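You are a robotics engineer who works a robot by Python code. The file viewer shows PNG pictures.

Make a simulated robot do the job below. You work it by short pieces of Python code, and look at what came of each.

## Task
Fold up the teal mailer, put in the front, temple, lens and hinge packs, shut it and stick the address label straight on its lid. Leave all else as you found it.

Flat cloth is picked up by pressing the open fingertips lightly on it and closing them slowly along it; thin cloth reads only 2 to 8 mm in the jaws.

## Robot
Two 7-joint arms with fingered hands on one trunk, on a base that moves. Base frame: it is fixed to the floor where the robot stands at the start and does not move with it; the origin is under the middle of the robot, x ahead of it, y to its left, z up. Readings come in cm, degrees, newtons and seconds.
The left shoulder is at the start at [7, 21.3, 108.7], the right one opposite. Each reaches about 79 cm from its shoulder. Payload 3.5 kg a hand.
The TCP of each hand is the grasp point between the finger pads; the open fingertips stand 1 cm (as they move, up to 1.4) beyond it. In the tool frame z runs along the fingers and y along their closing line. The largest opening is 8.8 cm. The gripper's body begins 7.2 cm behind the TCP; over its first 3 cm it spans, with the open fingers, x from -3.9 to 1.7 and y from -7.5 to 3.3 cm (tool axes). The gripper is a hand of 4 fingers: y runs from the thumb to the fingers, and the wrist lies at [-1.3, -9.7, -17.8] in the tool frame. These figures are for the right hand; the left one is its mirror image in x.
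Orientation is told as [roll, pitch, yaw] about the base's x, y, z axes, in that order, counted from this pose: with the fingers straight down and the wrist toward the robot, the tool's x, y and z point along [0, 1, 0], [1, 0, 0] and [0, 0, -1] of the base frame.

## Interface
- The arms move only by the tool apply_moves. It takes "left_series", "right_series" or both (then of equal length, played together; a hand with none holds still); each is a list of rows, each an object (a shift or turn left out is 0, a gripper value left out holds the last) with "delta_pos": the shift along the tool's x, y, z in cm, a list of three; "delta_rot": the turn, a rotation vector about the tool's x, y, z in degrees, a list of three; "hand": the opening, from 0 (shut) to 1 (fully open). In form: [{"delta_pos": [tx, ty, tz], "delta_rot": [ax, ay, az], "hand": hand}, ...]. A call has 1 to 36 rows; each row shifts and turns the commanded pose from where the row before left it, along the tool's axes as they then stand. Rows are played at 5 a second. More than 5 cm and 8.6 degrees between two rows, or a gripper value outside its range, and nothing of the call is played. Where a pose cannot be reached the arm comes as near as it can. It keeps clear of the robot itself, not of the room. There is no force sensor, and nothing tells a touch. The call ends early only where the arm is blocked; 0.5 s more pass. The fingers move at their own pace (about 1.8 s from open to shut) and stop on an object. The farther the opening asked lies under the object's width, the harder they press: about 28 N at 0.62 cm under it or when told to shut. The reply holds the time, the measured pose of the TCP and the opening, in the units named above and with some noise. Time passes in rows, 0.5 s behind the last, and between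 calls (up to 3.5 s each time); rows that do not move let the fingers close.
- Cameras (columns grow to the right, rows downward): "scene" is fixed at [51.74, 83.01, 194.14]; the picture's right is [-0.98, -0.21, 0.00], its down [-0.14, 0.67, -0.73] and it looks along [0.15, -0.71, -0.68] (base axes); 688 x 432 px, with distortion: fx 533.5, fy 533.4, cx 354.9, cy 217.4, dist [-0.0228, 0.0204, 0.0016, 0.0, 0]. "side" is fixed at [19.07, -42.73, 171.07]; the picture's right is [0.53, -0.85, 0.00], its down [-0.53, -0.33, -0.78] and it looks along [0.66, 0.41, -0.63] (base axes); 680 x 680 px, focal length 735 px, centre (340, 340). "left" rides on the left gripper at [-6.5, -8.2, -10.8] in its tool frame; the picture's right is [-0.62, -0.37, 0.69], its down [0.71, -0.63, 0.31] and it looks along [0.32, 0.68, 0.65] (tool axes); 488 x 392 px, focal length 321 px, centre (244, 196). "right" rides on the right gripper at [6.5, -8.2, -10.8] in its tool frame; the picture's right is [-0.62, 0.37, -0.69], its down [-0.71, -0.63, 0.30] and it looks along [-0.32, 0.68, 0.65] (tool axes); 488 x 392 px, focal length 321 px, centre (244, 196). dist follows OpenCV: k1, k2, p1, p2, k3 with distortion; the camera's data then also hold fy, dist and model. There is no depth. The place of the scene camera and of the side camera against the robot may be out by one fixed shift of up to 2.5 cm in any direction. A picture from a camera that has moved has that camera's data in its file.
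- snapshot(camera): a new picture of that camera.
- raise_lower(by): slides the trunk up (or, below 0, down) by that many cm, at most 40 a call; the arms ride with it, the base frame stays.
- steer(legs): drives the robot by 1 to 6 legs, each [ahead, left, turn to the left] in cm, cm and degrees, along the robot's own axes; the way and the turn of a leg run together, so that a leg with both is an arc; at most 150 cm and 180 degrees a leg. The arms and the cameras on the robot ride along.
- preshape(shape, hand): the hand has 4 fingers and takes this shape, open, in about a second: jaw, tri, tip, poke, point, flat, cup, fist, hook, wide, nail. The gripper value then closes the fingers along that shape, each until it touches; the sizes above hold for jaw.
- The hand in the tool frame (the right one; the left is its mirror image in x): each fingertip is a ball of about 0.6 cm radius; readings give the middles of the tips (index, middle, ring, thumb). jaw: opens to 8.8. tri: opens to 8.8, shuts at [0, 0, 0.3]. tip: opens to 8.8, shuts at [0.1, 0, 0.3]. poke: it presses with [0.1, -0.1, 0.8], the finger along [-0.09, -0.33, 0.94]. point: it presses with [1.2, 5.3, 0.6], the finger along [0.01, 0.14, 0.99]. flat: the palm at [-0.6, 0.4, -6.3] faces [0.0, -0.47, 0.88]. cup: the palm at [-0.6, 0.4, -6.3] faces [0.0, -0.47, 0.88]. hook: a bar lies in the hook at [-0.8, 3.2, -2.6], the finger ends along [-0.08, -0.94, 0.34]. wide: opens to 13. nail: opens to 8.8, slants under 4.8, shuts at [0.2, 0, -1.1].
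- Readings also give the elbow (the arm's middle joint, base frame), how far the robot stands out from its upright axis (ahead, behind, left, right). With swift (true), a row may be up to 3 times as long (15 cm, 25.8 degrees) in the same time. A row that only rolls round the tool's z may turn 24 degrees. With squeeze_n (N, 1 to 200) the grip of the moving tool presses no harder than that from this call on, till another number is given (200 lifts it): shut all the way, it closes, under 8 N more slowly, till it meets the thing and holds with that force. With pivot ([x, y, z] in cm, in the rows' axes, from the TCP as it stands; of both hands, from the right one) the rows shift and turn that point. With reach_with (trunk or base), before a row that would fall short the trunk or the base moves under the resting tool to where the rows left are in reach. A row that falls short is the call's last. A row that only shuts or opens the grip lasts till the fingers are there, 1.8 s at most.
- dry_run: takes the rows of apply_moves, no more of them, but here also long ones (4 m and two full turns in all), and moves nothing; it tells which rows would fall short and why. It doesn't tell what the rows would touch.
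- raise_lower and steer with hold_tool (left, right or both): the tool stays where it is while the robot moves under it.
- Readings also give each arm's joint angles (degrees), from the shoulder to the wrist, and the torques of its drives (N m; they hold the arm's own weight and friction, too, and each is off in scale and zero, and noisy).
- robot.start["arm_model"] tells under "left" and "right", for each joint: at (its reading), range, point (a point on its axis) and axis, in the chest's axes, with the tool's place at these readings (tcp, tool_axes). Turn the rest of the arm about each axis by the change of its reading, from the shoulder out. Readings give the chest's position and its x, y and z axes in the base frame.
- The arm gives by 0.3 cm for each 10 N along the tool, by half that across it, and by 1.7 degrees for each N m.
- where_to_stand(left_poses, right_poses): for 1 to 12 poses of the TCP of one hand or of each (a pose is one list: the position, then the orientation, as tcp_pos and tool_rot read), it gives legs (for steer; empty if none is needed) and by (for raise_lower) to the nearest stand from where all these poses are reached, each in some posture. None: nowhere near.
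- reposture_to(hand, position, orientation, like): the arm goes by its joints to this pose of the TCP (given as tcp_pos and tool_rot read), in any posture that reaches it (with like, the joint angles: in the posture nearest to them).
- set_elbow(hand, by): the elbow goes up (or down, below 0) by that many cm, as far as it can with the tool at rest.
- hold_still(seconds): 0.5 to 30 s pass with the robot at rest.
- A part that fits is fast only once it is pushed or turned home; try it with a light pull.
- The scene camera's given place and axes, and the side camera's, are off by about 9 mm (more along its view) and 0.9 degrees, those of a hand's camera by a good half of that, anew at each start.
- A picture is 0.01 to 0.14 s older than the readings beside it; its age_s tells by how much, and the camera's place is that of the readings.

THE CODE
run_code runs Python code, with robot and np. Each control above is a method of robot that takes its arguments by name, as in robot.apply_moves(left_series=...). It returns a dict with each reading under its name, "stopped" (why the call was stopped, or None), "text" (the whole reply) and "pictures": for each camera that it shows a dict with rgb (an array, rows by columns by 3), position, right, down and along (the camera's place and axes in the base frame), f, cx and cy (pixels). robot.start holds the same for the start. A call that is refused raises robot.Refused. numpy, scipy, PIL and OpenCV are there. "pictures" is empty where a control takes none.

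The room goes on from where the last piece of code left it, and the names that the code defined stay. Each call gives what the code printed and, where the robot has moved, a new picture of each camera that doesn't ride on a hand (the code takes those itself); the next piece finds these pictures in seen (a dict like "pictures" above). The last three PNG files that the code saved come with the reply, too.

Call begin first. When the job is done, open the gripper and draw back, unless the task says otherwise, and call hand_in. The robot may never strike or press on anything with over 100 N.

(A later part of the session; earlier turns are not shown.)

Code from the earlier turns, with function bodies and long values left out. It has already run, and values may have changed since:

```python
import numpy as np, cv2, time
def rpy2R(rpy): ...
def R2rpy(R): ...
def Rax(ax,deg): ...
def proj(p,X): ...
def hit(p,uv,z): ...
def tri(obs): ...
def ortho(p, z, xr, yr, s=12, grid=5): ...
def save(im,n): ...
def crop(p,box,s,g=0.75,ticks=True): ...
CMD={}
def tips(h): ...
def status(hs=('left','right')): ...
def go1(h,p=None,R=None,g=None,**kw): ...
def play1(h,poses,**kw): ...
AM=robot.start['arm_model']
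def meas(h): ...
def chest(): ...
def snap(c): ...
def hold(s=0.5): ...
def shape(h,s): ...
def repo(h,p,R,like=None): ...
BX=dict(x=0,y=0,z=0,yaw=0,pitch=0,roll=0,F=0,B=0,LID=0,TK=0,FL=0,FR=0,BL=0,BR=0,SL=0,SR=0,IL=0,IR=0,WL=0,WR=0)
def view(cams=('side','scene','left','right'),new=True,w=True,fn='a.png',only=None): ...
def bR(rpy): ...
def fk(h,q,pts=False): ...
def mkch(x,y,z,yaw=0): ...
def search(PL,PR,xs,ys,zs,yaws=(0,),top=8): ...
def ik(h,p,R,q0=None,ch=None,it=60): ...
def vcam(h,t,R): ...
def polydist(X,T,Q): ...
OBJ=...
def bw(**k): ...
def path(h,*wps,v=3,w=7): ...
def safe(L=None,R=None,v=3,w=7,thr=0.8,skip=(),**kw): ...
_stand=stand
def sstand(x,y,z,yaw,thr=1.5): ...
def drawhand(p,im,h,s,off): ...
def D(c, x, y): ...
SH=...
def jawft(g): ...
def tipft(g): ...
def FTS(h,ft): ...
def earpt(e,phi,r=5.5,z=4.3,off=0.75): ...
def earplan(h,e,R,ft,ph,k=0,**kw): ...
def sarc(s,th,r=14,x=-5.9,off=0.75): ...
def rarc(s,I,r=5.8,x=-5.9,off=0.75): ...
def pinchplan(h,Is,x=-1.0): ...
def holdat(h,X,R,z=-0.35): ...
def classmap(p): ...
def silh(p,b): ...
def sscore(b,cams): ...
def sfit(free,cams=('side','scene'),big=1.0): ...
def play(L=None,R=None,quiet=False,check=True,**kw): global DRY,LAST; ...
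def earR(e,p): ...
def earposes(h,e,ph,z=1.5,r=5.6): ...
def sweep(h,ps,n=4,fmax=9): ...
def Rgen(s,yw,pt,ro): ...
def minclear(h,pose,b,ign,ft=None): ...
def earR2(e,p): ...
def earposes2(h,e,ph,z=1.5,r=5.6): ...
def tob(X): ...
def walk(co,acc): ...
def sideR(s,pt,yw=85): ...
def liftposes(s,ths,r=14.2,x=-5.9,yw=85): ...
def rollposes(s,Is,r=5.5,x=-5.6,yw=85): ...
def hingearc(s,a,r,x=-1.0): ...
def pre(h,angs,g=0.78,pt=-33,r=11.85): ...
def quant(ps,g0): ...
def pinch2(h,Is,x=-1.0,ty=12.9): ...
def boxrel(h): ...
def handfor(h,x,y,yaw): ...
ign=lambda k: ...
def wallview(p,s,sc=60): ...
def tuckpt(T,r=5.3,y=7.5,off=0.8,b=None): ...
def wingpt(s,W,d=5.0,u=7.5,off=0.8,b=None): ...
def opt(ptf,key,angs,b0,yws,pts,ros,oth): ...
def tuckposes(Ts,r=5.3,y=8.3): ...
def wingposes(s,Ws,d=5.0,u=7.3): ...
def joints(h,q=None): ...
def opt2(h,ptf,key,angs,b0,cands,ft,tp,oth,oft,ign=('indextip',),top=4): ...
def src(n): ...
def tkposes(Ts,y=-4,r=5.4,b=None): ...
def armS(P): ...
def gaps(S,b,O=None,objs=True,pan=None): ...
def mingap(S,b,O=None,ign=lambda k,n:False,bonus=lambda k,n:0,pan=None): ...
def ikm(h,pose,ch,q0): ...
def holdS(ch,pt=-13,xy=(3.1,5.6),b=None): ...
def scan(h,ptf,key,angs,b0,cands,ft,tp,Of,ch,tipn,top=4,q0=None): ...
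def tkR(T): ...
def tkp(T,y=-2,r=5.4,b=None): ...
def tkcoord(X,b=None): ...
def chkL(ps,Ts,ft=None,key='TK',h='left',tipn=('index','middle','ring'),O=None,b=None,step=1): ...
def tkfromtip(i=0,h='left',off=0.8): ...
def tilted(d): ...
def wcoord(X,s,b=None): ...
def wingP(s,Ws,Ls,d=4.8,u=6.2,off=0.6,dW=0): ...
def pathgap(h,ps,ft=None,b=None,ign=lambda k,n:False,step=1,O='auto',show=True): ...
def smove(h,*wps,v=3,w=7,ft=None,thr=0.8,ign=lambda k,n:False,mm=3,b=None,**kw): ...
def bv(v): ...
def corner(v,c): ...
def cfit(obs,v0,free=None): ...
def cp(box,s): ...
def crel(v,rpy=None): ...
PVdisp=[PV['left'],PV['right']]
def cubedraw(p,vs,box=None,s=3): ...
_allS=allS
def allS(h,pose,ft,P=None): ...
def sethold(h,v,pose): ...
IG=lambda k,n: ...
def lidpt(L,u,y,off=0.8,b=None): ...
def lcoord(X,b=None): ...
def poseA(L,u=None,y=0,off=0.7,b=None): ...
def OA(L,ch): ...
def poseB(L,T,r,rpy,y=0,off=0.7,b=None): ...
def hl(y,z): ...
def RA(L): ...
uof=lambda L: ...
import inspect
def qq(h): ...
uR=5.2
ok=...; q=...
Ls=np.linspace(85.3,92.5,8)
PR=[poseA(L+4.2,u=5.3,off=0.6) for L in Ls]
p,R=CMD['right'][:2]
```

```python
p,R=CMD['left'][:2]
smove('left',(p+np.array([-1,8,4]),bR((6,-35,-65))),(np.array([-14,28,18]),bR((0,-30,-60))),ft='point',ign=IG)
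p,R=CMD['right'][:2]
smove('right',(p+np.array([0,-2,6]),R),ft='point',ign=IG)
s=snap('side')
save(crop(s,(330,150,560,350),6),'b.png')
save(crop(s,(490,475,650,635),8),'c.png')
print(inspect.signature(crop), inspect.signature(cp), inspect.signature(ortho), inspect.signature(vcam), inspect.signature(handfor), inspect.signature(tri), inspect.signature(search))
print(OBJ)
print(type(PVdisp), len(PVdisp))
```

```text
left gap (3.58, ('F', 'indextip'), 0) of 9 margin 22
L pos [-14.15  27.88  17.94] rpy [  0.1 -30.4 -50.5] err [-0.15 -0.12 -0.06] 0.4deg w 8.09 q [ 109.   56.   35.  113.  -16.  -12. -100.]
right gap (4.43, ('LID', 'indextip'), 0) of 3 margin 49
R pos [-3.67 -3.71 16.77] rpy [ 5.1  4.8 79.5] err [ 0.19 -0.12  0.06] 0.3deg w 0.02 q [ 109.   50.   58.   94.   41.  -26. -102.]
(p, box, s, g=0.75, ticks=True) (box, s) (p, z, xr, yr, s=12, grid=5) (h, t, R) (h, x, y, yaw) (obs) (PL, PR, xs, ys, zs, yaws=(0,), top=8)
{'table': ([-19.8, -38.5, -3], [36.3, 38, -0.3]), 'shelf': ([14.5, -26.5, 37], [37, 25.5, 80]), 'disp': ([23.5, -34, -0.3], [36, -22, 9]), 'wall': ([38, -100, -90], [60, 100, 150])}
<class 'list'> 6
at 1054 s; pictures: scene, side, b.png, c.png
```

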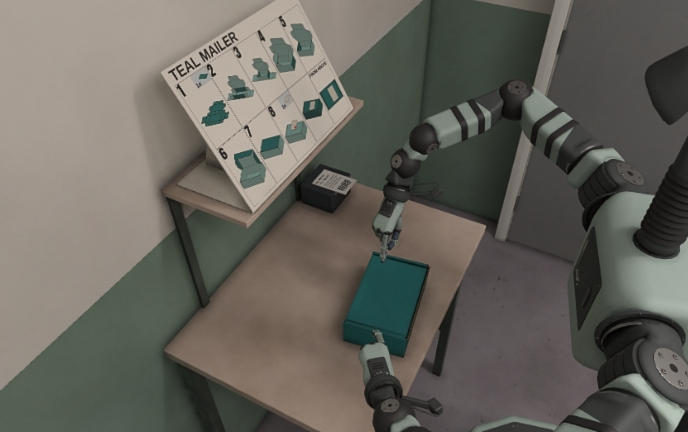

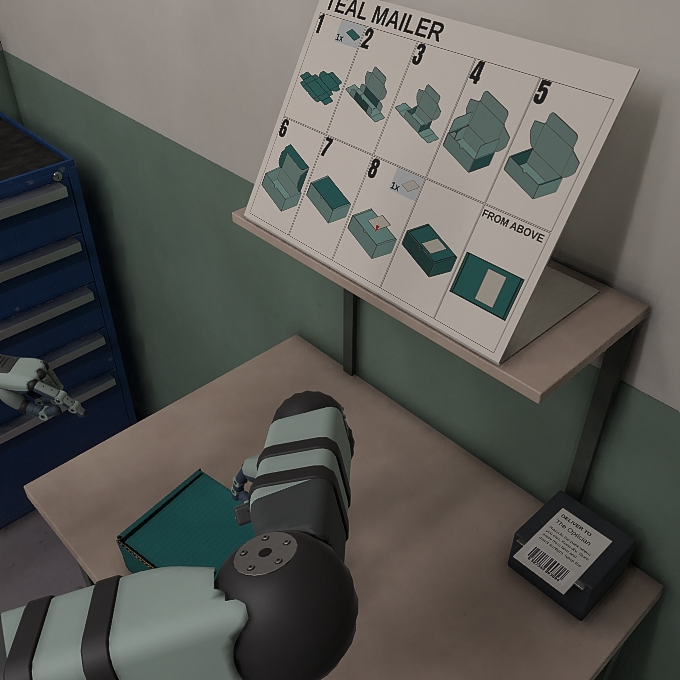

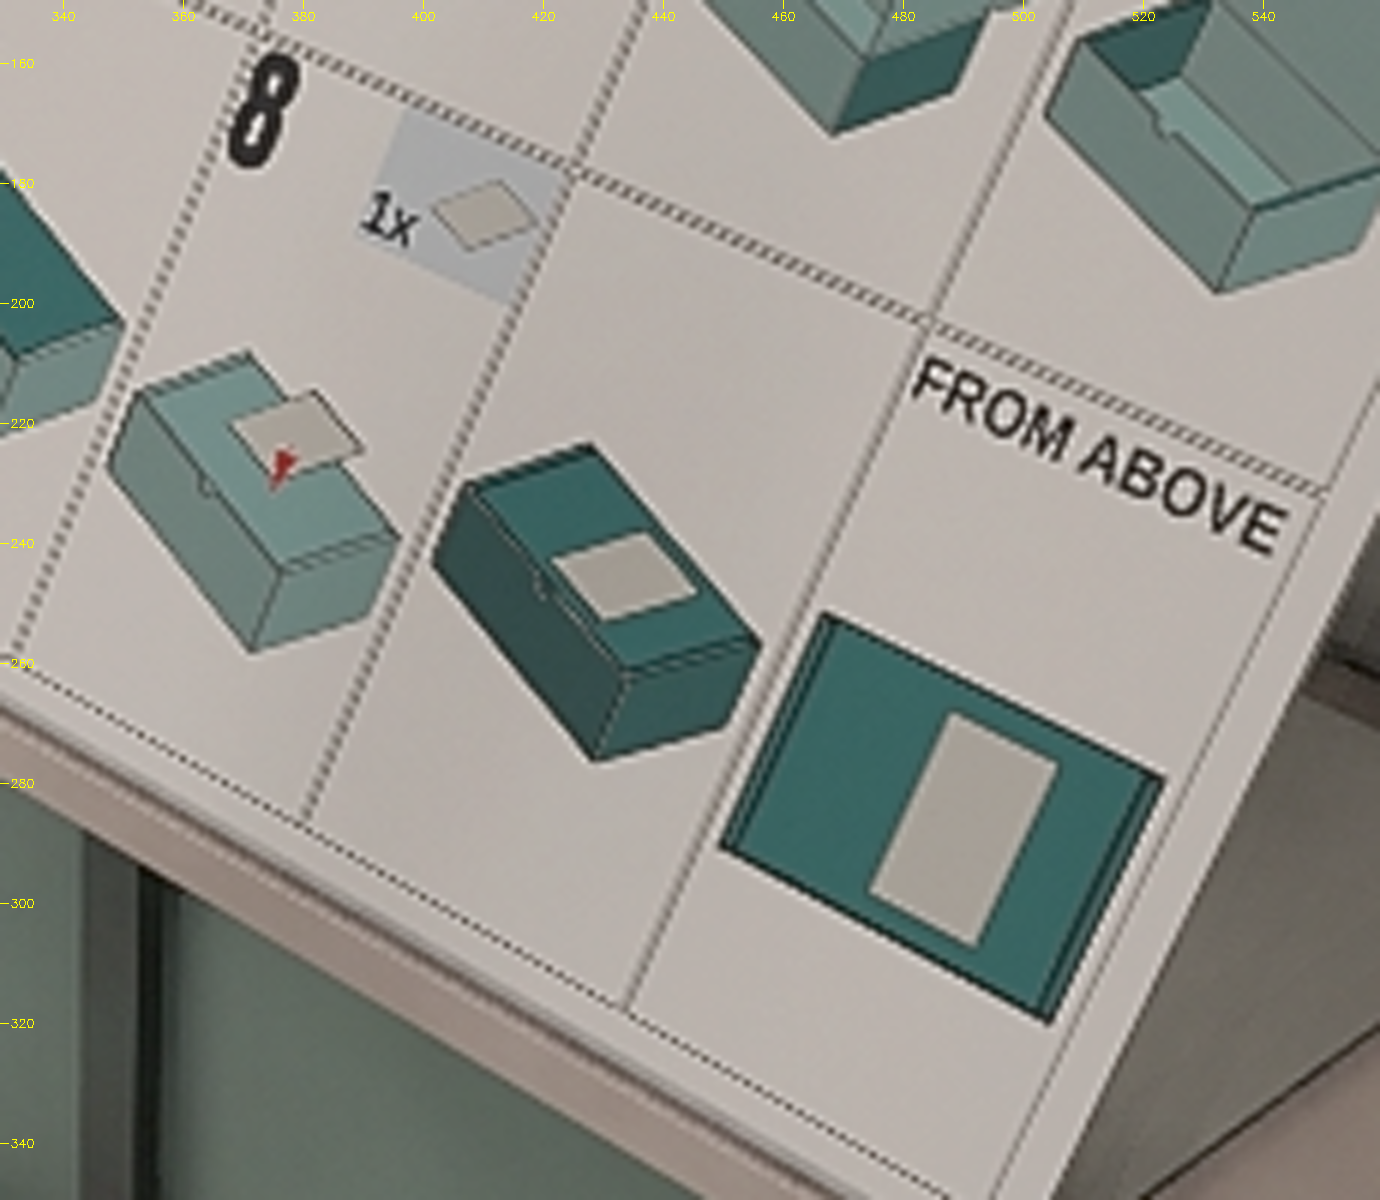

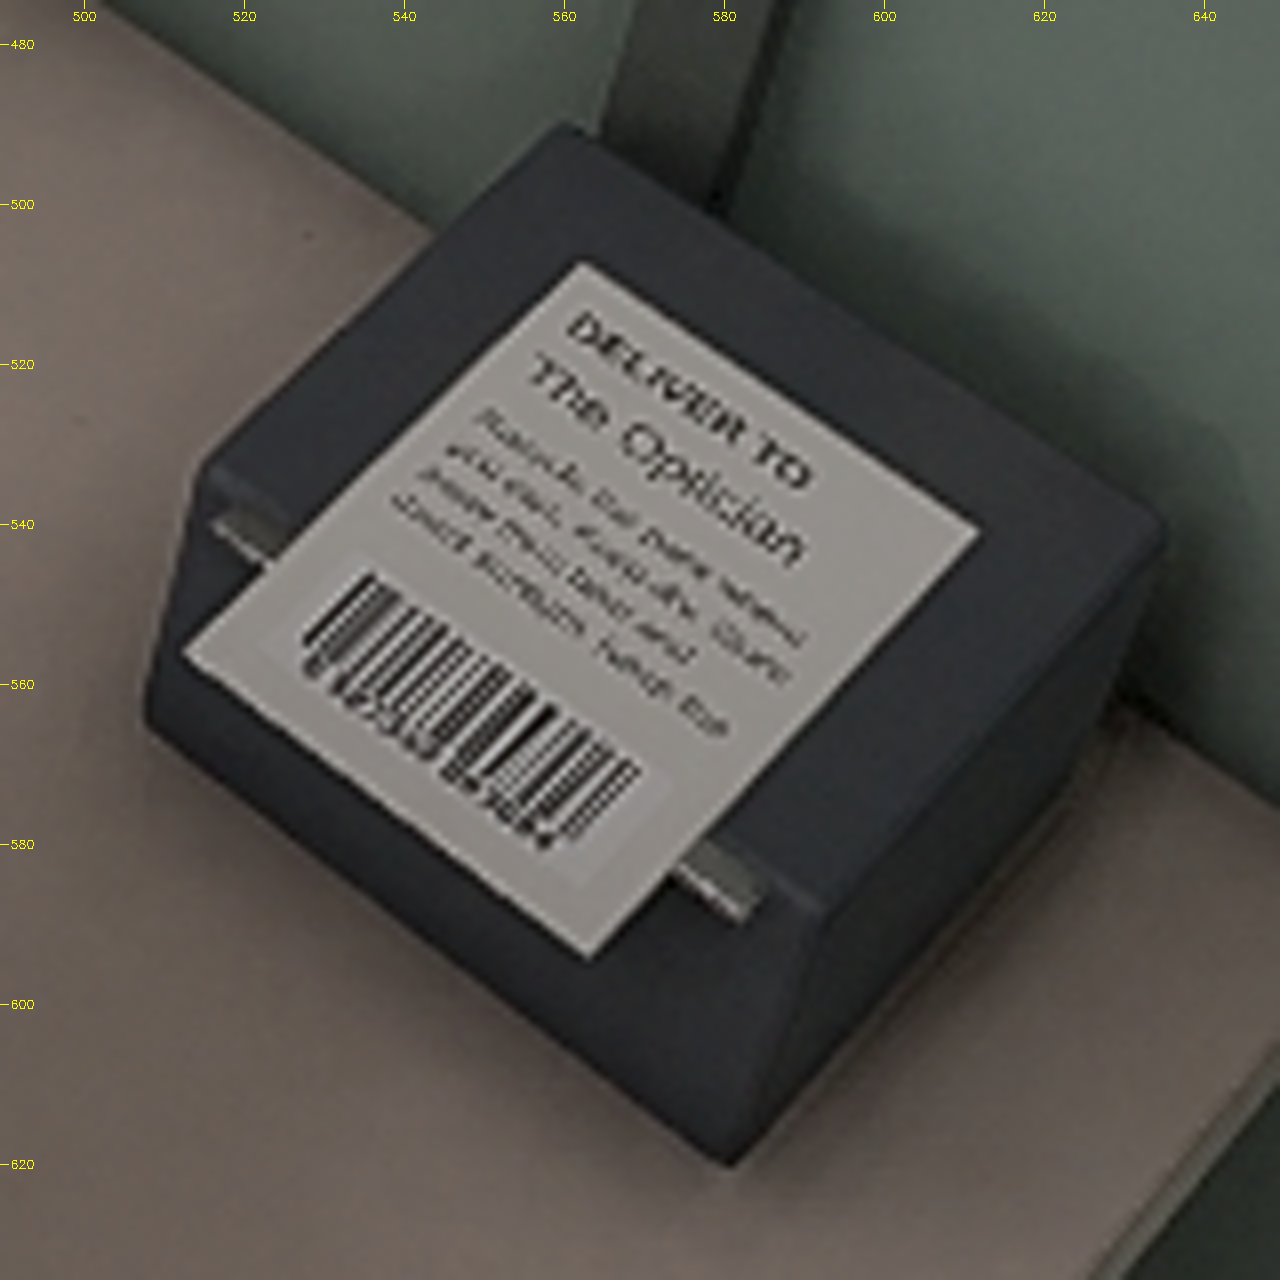

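```python
sc=snap('scene'); sd=s
save(crop(sc,(295,155,365,220),16),'b.png')
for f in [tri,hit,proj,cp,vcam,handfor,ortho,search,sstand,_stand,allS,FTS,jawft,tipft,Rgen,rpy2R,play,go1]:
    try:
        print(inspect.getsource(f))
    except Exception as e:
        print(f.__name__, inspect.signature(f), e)
```

```text
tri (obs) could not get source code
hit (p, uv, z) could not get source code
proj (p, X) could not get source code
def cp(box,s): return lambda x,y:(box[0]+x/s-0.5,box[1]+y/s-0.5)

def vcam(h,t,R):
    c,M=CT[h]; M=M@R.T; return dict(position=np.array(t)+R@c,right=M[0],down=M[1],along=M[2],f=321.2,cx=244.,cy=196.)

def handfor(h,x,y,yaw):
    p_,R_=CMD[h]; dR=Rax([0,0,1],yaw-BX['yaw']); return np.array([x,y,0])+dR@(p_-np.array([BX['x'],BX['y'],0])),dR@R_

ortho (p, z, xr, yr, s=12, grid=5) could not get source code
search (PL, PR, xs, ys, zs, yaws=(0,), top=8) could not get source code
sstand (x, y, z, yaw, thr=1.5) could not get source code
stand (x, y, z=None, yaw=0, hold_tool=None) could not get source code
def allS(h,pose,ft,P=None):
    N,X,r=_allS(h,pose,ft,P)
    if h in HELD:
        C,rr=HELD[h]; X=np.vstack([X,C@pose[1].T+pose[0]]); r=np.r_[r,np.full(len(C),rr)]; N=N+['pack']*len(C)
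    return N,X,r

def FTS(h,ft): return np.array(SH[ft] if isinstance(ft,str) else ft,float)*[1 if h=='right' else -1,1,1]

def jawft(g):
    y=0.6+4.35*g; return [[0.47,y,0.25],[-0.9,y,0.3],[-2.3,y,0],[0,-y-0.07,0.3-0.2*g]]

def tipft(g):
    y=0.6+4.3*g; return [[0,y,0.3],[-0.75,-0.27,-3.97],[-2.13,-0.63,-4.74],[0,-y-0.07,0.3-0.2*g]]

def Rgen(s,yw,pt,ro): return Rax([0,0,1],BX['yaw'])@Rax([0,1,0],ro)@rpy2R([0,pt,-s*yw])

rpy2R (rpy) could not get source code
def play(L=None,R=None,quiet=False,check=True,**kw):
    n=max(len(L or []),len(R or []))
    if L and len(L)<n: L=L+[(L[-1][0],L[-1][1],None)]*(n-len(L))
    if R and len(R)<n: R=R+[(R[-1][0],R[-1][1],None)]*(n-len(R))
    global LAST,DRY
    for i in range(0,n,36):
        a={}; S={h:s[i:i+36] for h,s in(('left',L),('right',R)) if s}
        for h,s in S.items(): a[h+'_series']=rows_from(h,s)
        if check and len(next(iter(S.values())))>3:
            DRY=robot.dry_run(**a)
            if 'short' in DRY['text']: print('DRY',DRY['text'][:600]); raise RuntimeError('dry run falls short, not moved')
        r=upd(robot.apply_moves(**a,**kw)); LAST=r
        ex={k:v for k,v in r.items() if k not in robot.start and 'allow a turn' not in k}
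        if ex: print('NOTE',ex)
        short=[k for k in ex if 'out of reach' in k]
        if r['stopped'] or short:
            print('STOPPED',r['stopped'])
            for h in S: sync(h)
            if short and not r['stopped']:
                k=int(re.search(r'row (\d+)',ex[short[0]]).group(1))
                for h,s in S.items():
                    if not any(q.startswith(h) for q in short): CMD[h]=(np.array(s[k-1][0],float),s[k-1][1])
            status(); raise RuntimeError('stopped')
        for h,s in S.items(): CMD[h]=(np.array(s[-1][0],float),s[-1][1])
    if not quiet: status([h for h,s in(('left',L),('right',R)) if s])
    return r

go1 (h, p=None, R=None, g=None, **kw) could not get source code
at 1054 s; pictures: b.png
```

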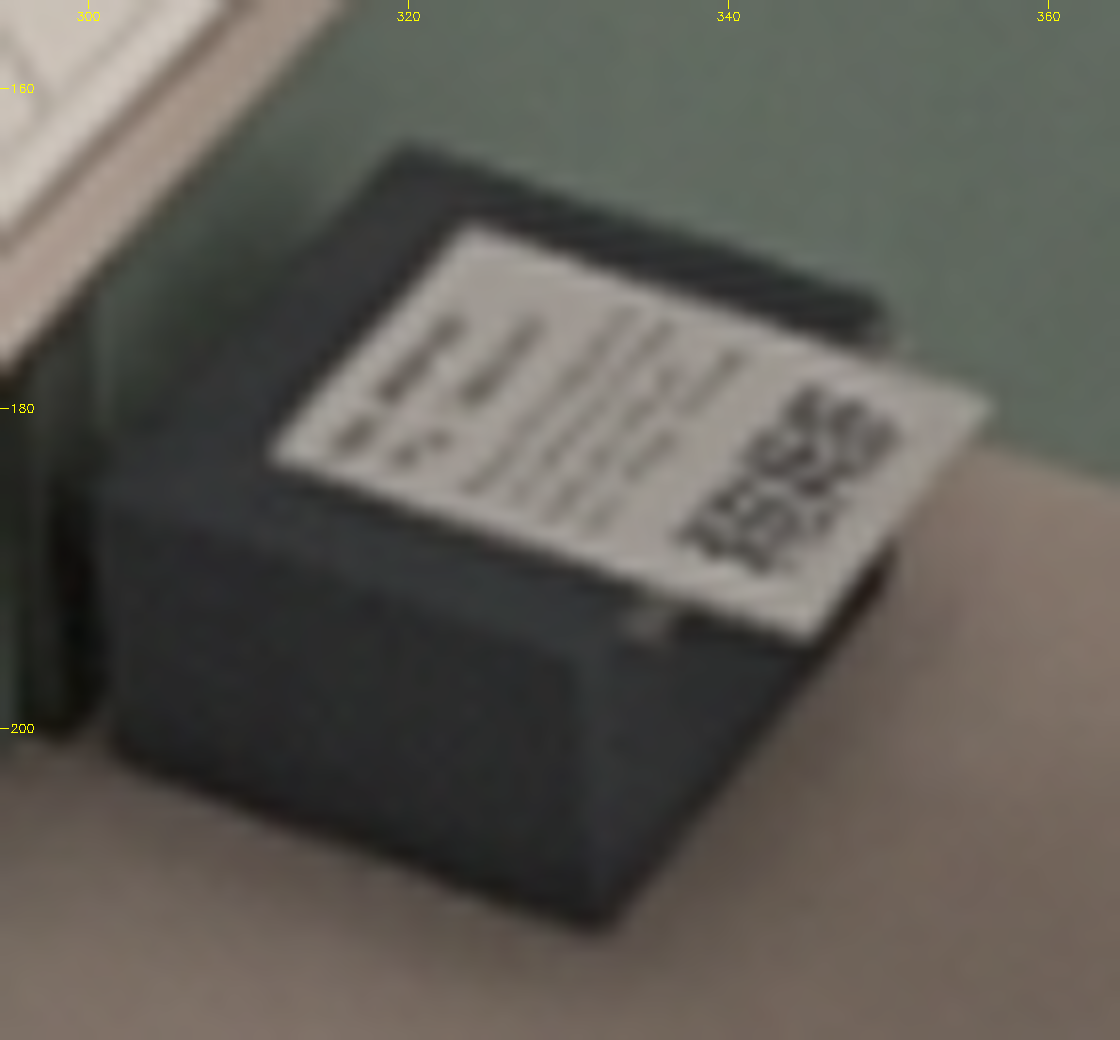

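```python
A=cp((490,475),8); Bc=cp((295,155),16)
pts={'BL':((583,261),(265,462)),'BR':((981,531),(468,222)),'FR':((589,960),(998,401)),'FL':((182,654),(812,642)),
     'dTBL':((565,120),(90,485)),'dTBR':((1165,525),(408,142)),'dTFR':((822,910),(888,303)),'dTFL':((200,470),(595,660)),'dBFL':((143,720),(605,938))}
LB={}
for k,(a,b) in pts.items():
    r=tri([(sd,A(*a)),(sc,Bc(*b))]); print(k,r); LB[k]=r
```

```text
BL (array([ 31.39, -24.07,   7.42]), [0.07, 0.07])
BR (array([ 31.29, -31.76,   7.69]), [0.02, 0.02])
FR (array([ 19.82, -31.75,   7.59]), [0.04, 0.04])
FL (array([ 19.78, -24.11,   7.52]), [0.08, 0.08])
dTBL (array([ 33.97, -22.06,   7.32]), [0.02, 0.02])
dTBR (array([ 33.8 , -33.72,   7.42]), [0.01, 0.01])
dTFR (array([ 23.25, -33.7 ,   7.37]), [0.12, 0.12])
dTFL (array([ 23.17, -22.08,   7.27]), [0.03, 0.03])
dBFL (array([ 23.23, -22.14,   0.22]), [0.03, 0.03])
at 1054 s; pictures: none, as the robot has not moved
```

```python
OBJ['disp']=([23.1,-33.8,-0.3],[34,-22,7.45])
OBJ['bar']=([22.3,-33,6.6],[23.2,-22.8,7.4])
def RB(th,yaw=0,roll=0):
    t=np.radians(th); z=np.array([np.cos(t),0,-np.sin(t)]); y=np.array([-np.sin(t),0,-np.cos(t)]); x=np.cross(y,z)
    return Rax([0,0,1],yaw)@Rax([1,0,0],roll)@np.c_[x,y,z]
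def RAa(th,yaw=0): return Rax([0,0,1],yaw)@rpy2R([0,-90+th,0])
print(np.round(RAa(0),2),np.round(RB(0),2),R2rpy(RB(10)))
print(SH)
print(chest())
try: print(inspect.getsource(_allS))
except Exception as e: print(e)
N,X,r=allS('right',(np.zeros(3),np.eye(3)),jawft(0))
for n,x,rr in zip(N,X,r): print(n,np.round(x,1),rr)
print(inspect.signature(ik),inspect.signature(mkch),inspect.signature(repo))
```

```text
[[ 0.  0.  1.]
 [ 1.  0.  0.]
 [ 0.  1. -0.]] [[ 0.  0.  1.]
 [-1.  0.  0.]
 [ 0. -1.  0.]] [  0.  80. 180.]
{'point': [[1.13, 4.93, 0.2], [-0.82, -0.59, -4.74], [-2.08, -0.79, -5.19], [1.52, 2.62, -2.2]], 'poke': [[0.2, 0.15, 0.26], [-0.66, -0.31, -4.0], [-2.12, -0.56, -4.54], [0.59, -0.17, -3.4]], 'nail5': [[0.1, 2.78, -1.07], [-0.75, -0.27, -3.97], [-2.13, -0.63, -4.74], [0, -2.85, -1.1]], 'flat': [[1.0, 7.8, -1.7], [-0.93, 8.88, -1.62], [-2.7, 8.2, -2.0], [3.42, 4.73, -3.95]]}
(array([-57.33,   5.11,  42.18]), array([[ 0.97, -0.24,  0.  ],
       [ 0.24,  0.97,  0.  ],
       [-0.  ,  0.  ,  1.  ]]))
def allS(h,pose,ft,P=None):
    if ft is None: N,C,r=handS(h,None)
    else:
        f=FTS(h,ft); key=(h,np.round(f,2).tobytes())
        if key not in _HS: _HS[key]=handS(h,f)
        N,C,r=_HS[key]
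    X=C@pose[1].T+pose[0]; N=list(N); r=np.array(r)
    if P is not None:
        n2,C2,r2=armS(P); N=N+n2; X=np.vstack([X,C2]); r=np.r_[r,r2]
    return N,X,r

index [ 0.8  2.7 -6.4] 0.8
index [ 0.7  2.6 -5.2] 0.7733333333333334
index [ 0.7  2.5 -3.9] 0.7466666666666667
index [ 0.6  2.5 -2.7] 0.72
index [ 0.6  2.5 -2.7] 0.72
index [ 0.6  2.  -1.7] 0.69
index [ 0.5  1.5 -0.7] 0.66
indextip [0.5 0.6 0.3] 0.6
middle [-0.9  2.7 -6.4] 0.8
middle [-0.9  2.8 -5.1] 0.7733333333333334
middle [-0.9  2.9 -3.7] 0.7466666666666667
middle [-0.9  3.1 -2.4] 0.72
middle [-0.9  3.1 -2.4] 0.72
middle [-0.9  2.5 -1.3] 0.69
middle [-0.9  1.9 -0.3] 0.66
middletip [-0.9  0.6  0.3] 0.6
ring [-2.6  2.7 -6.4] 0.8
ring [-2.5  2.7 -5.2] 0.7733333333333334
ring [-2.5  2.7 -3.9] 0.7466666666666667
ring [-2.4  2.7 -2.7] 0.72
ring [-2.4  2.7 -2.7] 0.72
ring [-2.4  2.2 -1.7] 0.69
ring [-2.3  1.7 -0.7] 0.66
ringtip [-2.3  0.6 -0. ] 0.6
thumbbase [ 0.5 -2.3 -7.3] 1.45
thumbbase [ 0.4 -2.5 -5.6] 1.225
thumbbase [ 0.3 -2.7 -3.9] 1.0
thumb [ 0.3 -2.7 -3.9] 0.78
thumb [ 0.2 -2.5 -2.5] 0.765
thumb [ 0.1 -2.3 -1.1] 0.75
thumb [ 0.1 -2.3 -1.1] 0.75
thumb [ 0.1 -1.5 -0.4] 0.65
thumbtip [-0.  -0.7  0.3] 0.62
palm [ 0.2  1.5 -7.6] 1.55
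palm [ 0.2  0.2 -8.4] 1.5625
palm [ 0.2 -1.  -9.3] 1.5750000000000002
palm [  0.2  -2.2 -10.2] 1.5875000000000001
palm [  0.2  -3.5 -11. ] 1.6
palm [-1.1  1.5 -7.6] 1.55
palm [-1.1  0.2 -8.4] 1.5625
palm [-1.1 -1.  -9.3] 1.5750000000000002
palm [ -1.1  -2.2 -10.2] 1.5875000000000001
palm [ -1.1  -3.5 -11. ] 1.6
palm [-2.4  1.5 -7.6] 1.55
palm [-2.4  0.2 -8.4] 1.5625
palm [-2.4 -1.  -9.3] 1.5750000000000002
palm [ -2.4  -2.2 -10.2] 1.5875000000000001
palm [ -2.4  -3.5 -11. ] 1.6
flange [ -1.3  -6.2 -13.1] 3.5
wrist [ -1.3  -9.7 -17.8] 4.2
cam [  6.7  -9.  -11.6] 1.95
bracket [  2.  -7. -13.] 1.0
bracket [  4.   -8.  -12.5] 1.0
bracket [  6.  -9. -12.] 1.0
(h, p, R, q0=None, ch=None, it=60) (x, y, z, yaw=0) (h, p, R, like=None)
at 1054 s; pictures: none, as the robot has not moved
```

```python
rng=np.random.default_rng(0)
RNG=np.array(AM['right']['range']); print(RNG.tolist(), qq('right'))
def sols(h,pose,ch,n=25):
    Rg=np.array(AM[h]['range']); out=[]
    for i in range(n):
        q0=Rg[:,0]+(Rg[:,1]-Rg[:,0])*rng.uniform(0.1,0.9,7)
        q,e,a,m,P=ik(h,pose[0],pose[1],q0,ch,it=80)
        if e<0.15 and a<0.5 and not any(np.abs(q-o[1]).max()<25 for o in out): out.append((round(m),np.round(q),np.round(P[3])))
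    return sorted(out,key=lambda o:-o[0])
Xp=np.array([21.0,-27.9,7.55])
for nm,Rq in [('B0',RB(0)),('B0y-20',RB(0,-20)),('B0y20',RB(0,20)),('A25',RAa(25))]:
    for st in [(-45,-5,40,0),(-45,5,40,-15),(-42,0,32,0)]:
        S=sols('right',(Xp,Rq),mkch(*st))
        print(nm,st,[(s[0],s[1].astype(int).tolist(),s[2].astype(int).tolist()) for s in S[:3]])
```

```text
[[-66.0, 170.0], [-23.0, 147.0], [-147.0, 147.0], [2.0, 144.0], [-84.0, 84.0], [-115.0, 115.0], [-172.0, 172.0]] [ 109.2   50.2   57.8   93.6   41.2  -25.9 -102.2]
B0 (-45, -5, 40, 0) [(59, [74, 41, 73, 85, 13, 39, 111], [-15, -43, 33]), (7, [101, -16, -20, 85, -6, 35, -158], [-10, -19, 43])]
B0 (-45, 5, 40, -15) [(50, [72, 27, 79, 62, 13, 20, 99], [-22, -34, 31]), (2, [90, -21, -36, 62, -19, 26, -156], [-14, -16, 38])]
B0 (-42, 0, 32, 0) [(43, [88, 55, 70, 101, 23, 38, 117], [-16, -44, 30]), (5, [112, -18, -32, 101, -25, 39, -165], [-8, -14, 41])]
B0y-20 (-45, -5, 40, 0) [(49, [60, 32, 98, 78, 23, 61, 113], [-15, -39, 27]), (14, [100, -9, 6, 77, 29, 25, -152], [-9, -21, 43])]
B0y-20 (-45, 5, 40, -15) [(42, [68, 19, 89, 59, 20, 42, 106], [-20, -31, 29]), (5, [94, -18, -9, 60, 12, 14, -155], [-14, -16, 39])]
B0y-20 (-42, 0, 32, 0) [(33, [67, 44, 104, 95, 51, 62, 132], [-14, -40, 24]), (19, [118, -4, 2, 98, 22, 29, -153], [-8, -19, 43])]
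B0y20 (-45, -5, 40, 0) [(63, [72, 47, 75, 81, 7, 15, 92], [-18, -46, 33]), (20, [42, 43, 127, 80, 25, 21, 65], [-22, -45, 24]), (6, [31, -17, -136, 80, 29, 62, -35], [-22, -19, 16])]
B0y20 (-45, 5, 40, -15) [(51, [75, 28, 71, 53, 8, -8, 90], [-22, -35, 32]), (6, [48, -17, -128, 53, 11, 61, -65], [-20, -17, 22]), (5, [74, -18, -80, 46, -38, 46, -140], [-16, -18, 32])]
B0y20 (-42, 0, 32, 0) [(47, [96, 59, 57, 97, 10, 13, 100], [-18, -45, 32]), (6, [41, -17, -119, 91, 59, 81, -16], [-15, -15, 11])]
A25 (-45, -5, 40, 0) [(27, [82, 4, -6, 67, -25, 87, -18], [-9, -28, 33]), (25, [38, 29, 100, 58, -59, 7, -119], [-21, -38, 19]), (24, [84, 1, -4, 69, 1, 88, 5], [-9, -27, 34])]
A25 (-45, 5, 40, -15) [(24, [71, 1, -8, 34, -27, 65, -14], [-18, -25, 28]), (24, [44, 9, 119, 26, -38, -24, -119], [-24, -25, 20])]
A25 (-42, 0, 32, 0) [(26, [41, 49, 99, 86, -58, 16, -123], [-21, -42, 16]), (20, [99, 2, -9, 92, 17, 95, 26], [-6, -23, 34])]
at 1054 s; pictures: none, as the robot has not moved
```

```python
smove('left',(np.array([-22,44,22]),rpy2R((0,-25,-35))),ft='point',ign=lambda k,n:False)
sstand(-49,-3,41,0)
status(); print(chest()[0])
```

```text
left gap (9, None, 0) of 7 margin 26
L pos [-21.88  43.55  22.18] rpy [ -0.2 -24.9 -35.3] err [ 0.12 -0.45  0.18] 0.4deg w 8.09 q [ 146.  100.   33.  118.   36.  -19. -110.]
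chest [-48.88  -3.46  41.04]
L pos [-5.04 25.51 21.27] rpy [ -0.2 -24.9 -49.1] err [0. 0. 0.] 0.0deg w 8.09 q [ 147.  100.   32.  118.   36.  -19. -111.]
R pos [  1.1  -24.66  15.95] rpy [ 5.   4.9 65.7] err [0. 0. 0.] 0.0deg w 0.02 q [ 110.   50.   58.   94.   41.  -26. -102.]
L pos [-5.04 25.51 21.27] rpy [ -0.2 -24.9 -49.1] err [0. 0. 0.] 0.0deg w 8.09 q [ 147.  100.   32.  118.   36.  -19. -111.]
R pos [  1.1  -24.66  15.95] rpy [ 5.   4.9 65.7] err [0. 0. 0.] 0.0deg w 0.02 q [ 110.   50.   58.   94.   41.  -26. -102.]
[-48.88  -3.46  41.04]
at 1060 s; pictures: scene, side
```

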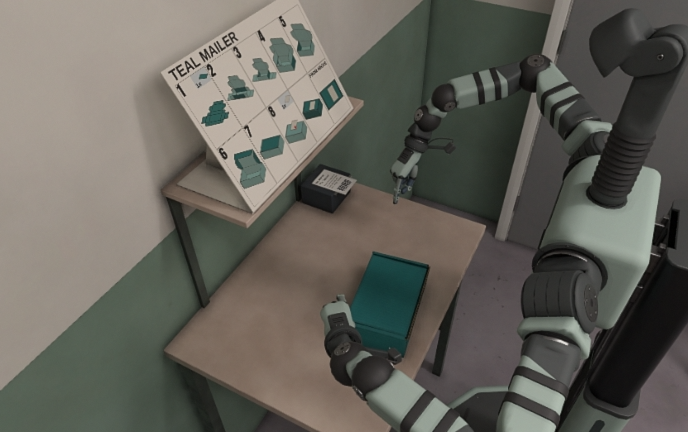

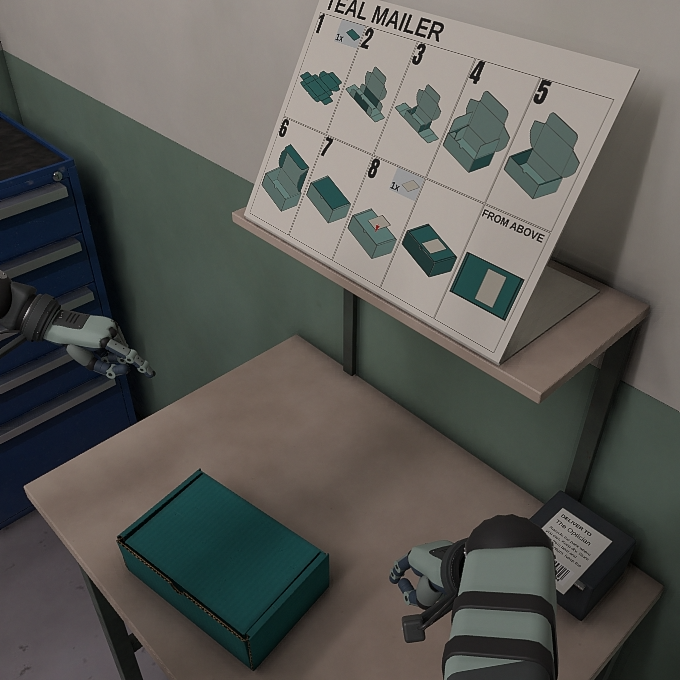

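```python
sd=snap('side'); sc=snap('scene')
save(crop(sd,(105,455,345,680),6),'b.png')
save(crop(sc,(335,245,440,360),10),'c.png')
BX['LID']=92.3
view(new=True)
```

```text
at 1060 s; pictures: b.png, c.png, a.png
```

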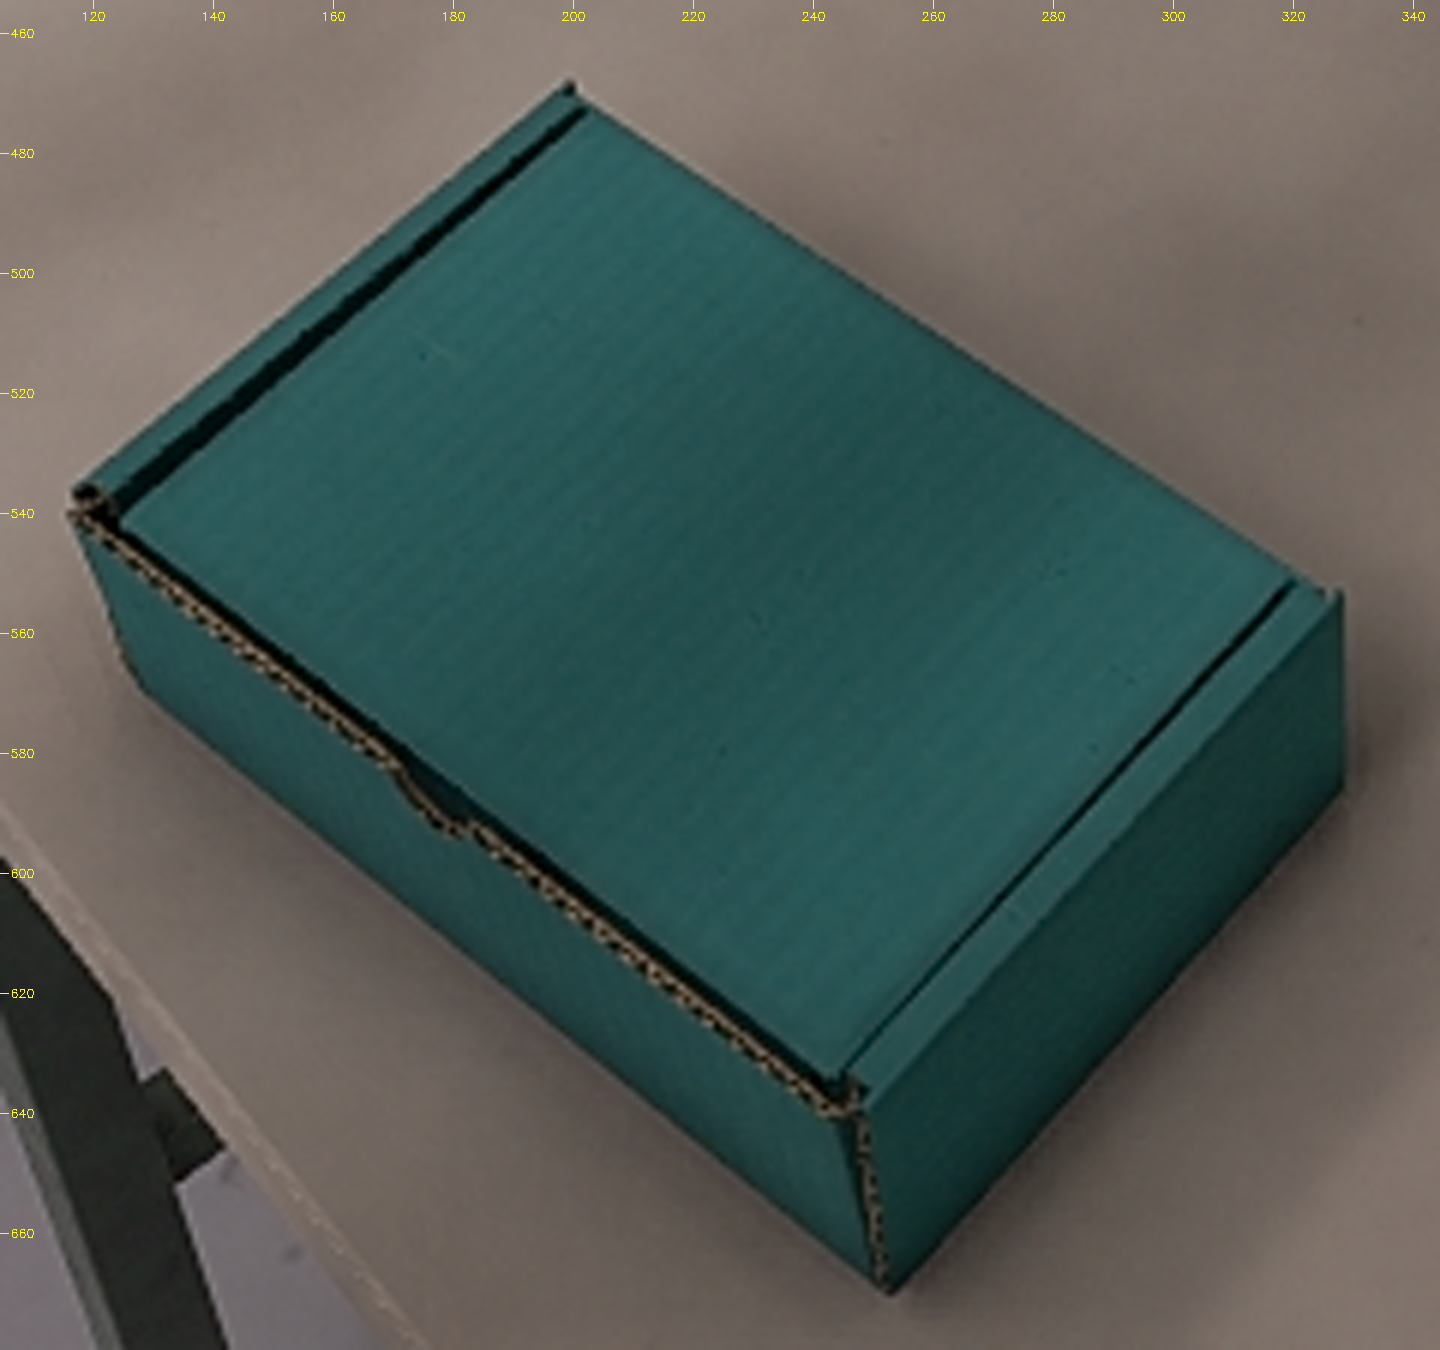

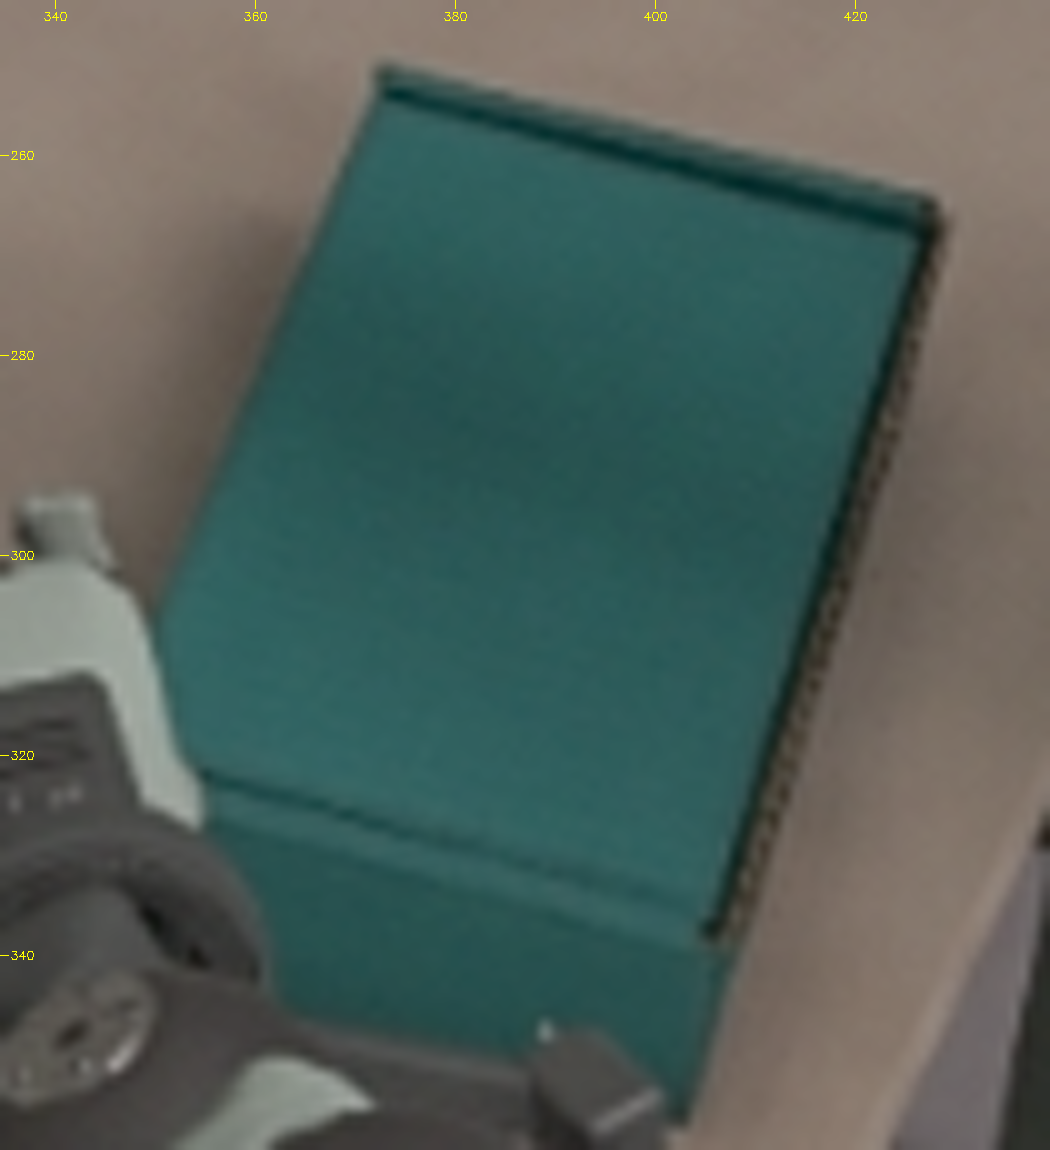

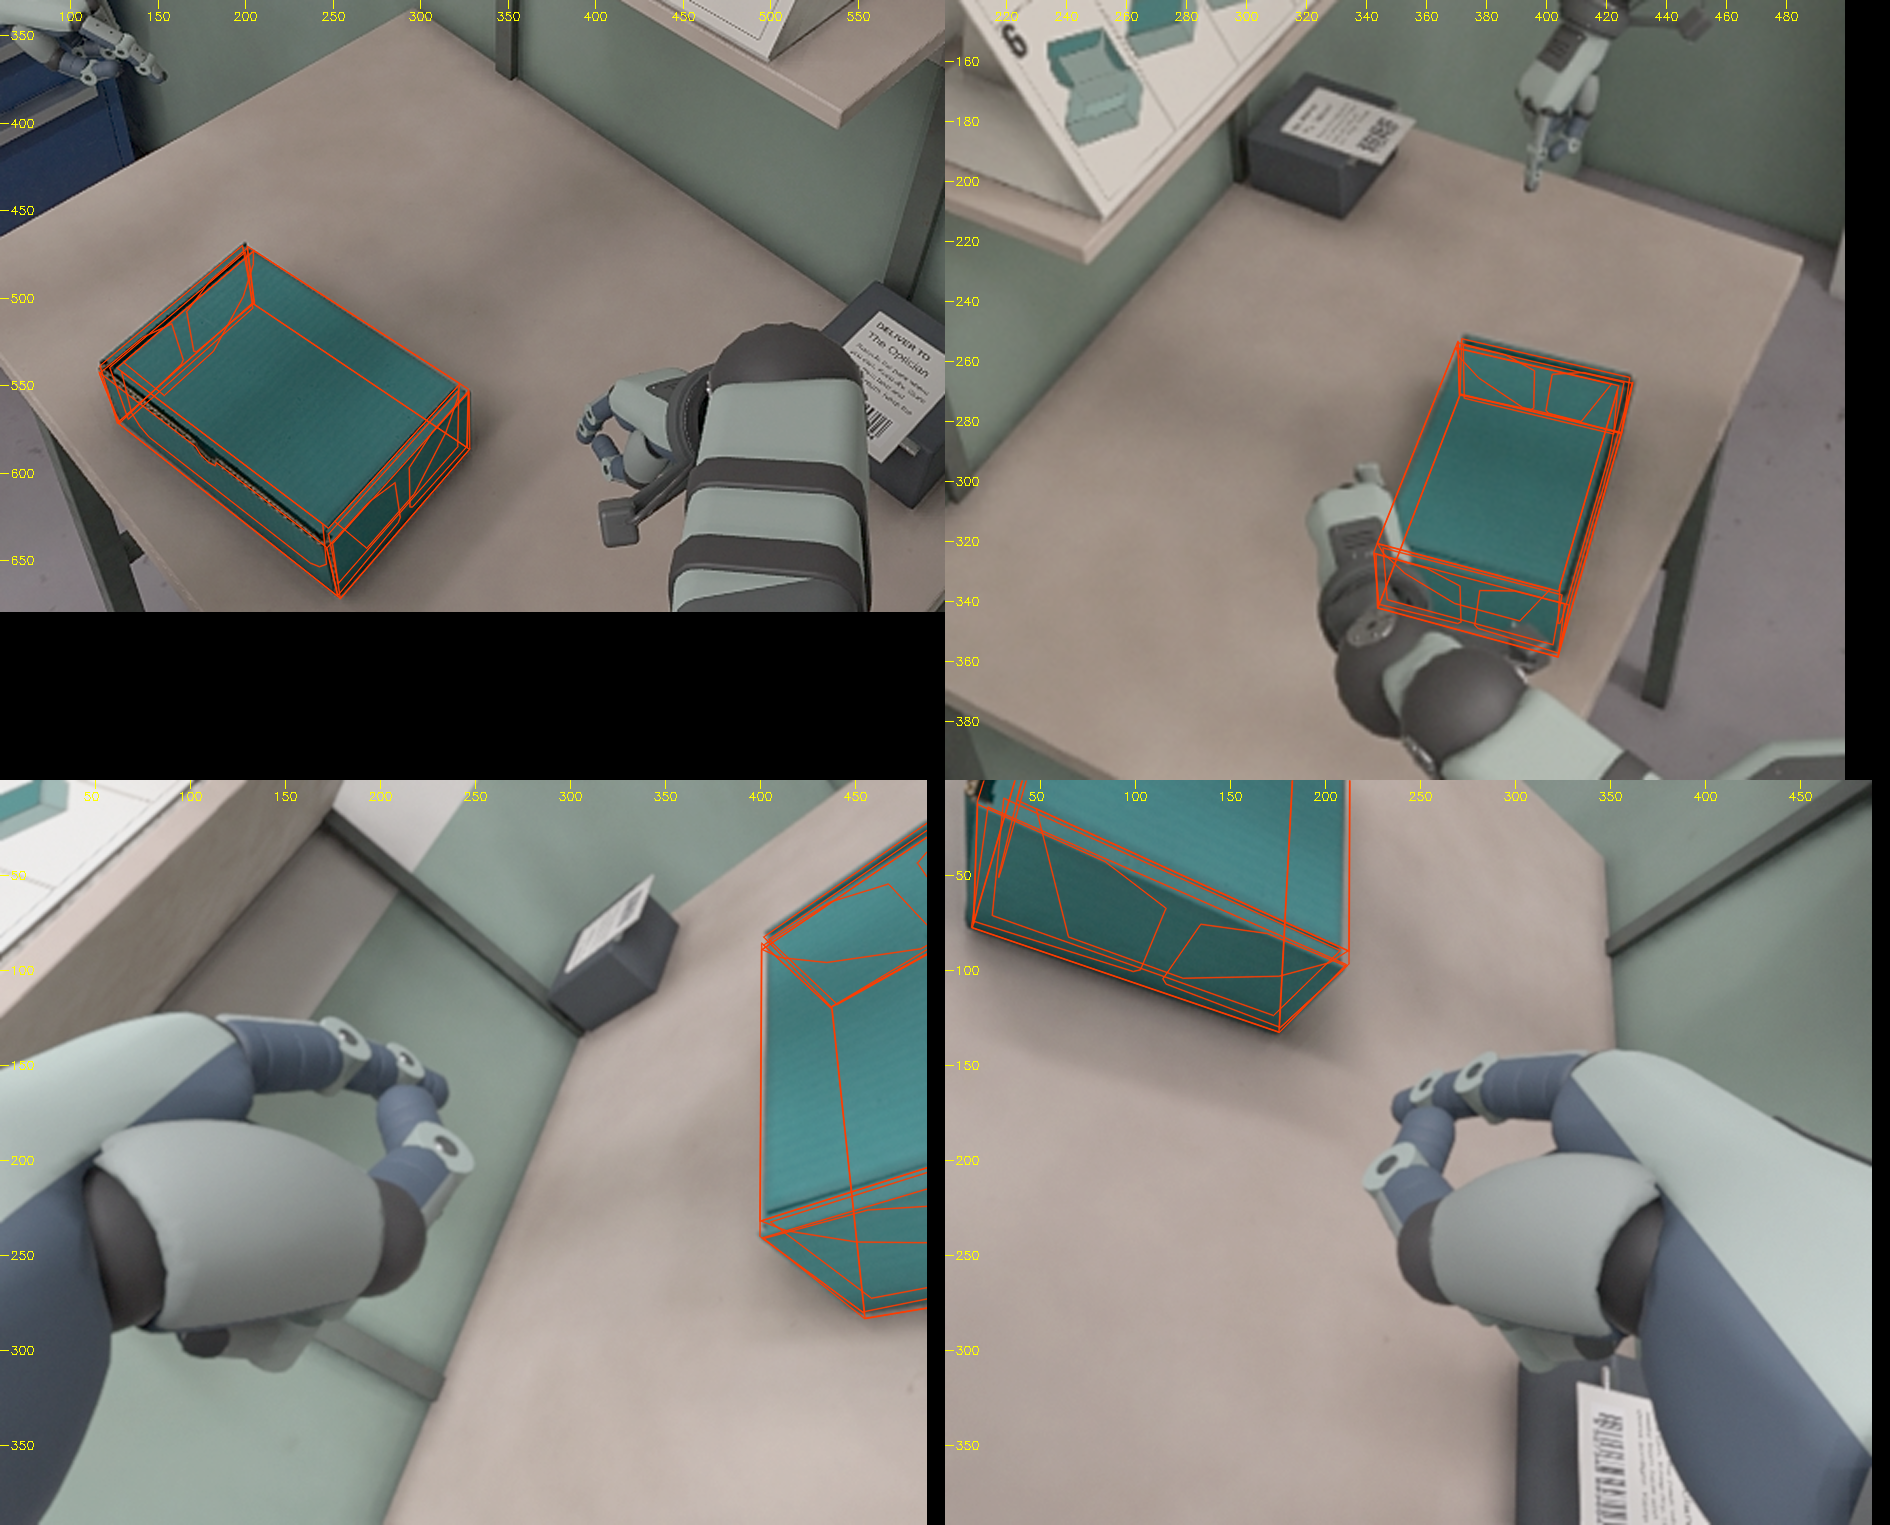

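```python
shape('right','jaw')
def fkw(h,q):
    c,Rc=chest(); pp,RR,P,A=fk(h,q,True); return c+Rc@pp,Rc@RR
print(fkw('right',qq('right'))[0],CMD['right'][0])
tgt=(np.array([10,-27.9,15.0]),RB(10))
S=sols('right',tgt,chest()); print(S[:3])
q1=[s for s in S if s[1][6]>50][0][1]; q0_=qq('right')
n=34
ps=[fkw('right',q0_+(q1-q0_)*t) for t in np.linspace(0,1,n+1)[1:]]
print(np.round([p[0] for p in ps[::4]],1))
g,m,L=pathgap('right',ps,jawft(1.0))
```

```text
[  0.87 -24.65  15.95] [  1.1  -24.66  15.95]
[(37, array([ 89.,  52.,  74., 107.,  44.,  38., 133.]), array([-22., -46.,  40.])), (2, array([ 121.,  -16.,  -20.,  109.,  -19.,   30., -170.]), array([-16., -17.,  53.]))]
[[  0.8 -24.4  15.7]
 [  1.  -23.3  14.9]
 [  1.9 -22.2  14.3]
 [  3.5 -21.4  13.9]
 [  5.4 -21.3  13.8]
 [  7.3 -22.   13.8]
 [  8.9 -23.5  14.1]
 [  9.8 -25.5  14.4]
 [  9.9 -27.7  14.6]]
right gap (8.85, ('table', 'ringtip'), 25) of 34 margin 37
at 1062 s; pictures: scene, side
```

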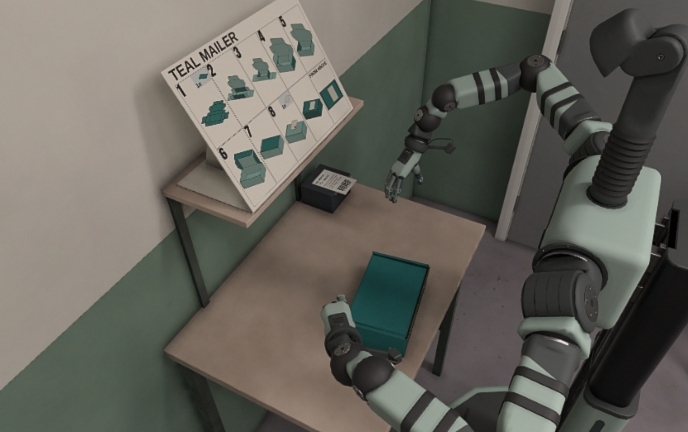

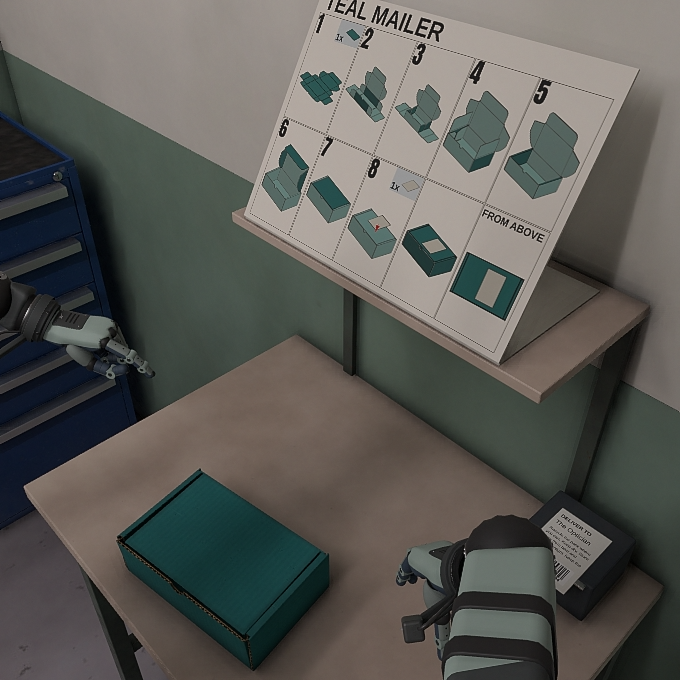

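```python
ps[-1]=tgt
play1('right',ps)
go1('right',g=0.3)
hold(0.5)
LP=[snap('right')]
view(new=True,w=False)
print(np.round([(t-meas('right')[0])@meas('right')[1] for t in tips('right')],2))
```

```text
R pos [  9.86 -28.05  14.77] rpy [ -0.3  79.8 179.6] err [-0.14 -0.15 -0.23] 0.2deg w 8.1 q [ 78.  53.  88. 107.  48.  41. 128.]
R pos [  9.86 -28.06  14.78] rpy [ -0.2  79.8 179.7] err [-0.14 -0.16 -0.22] 0.2deg w 2.76 q [ 78.  53.  88. 107.  48.  41. 128.]
[[ 0.52  1.87  0.32]
 [-0.95  1.9   0.28]
 [-2.34  1.88  0.06]
 [-0.05 -2.01  0.2 ]]
at 1074 s; pictures: scene, side, a.png
```

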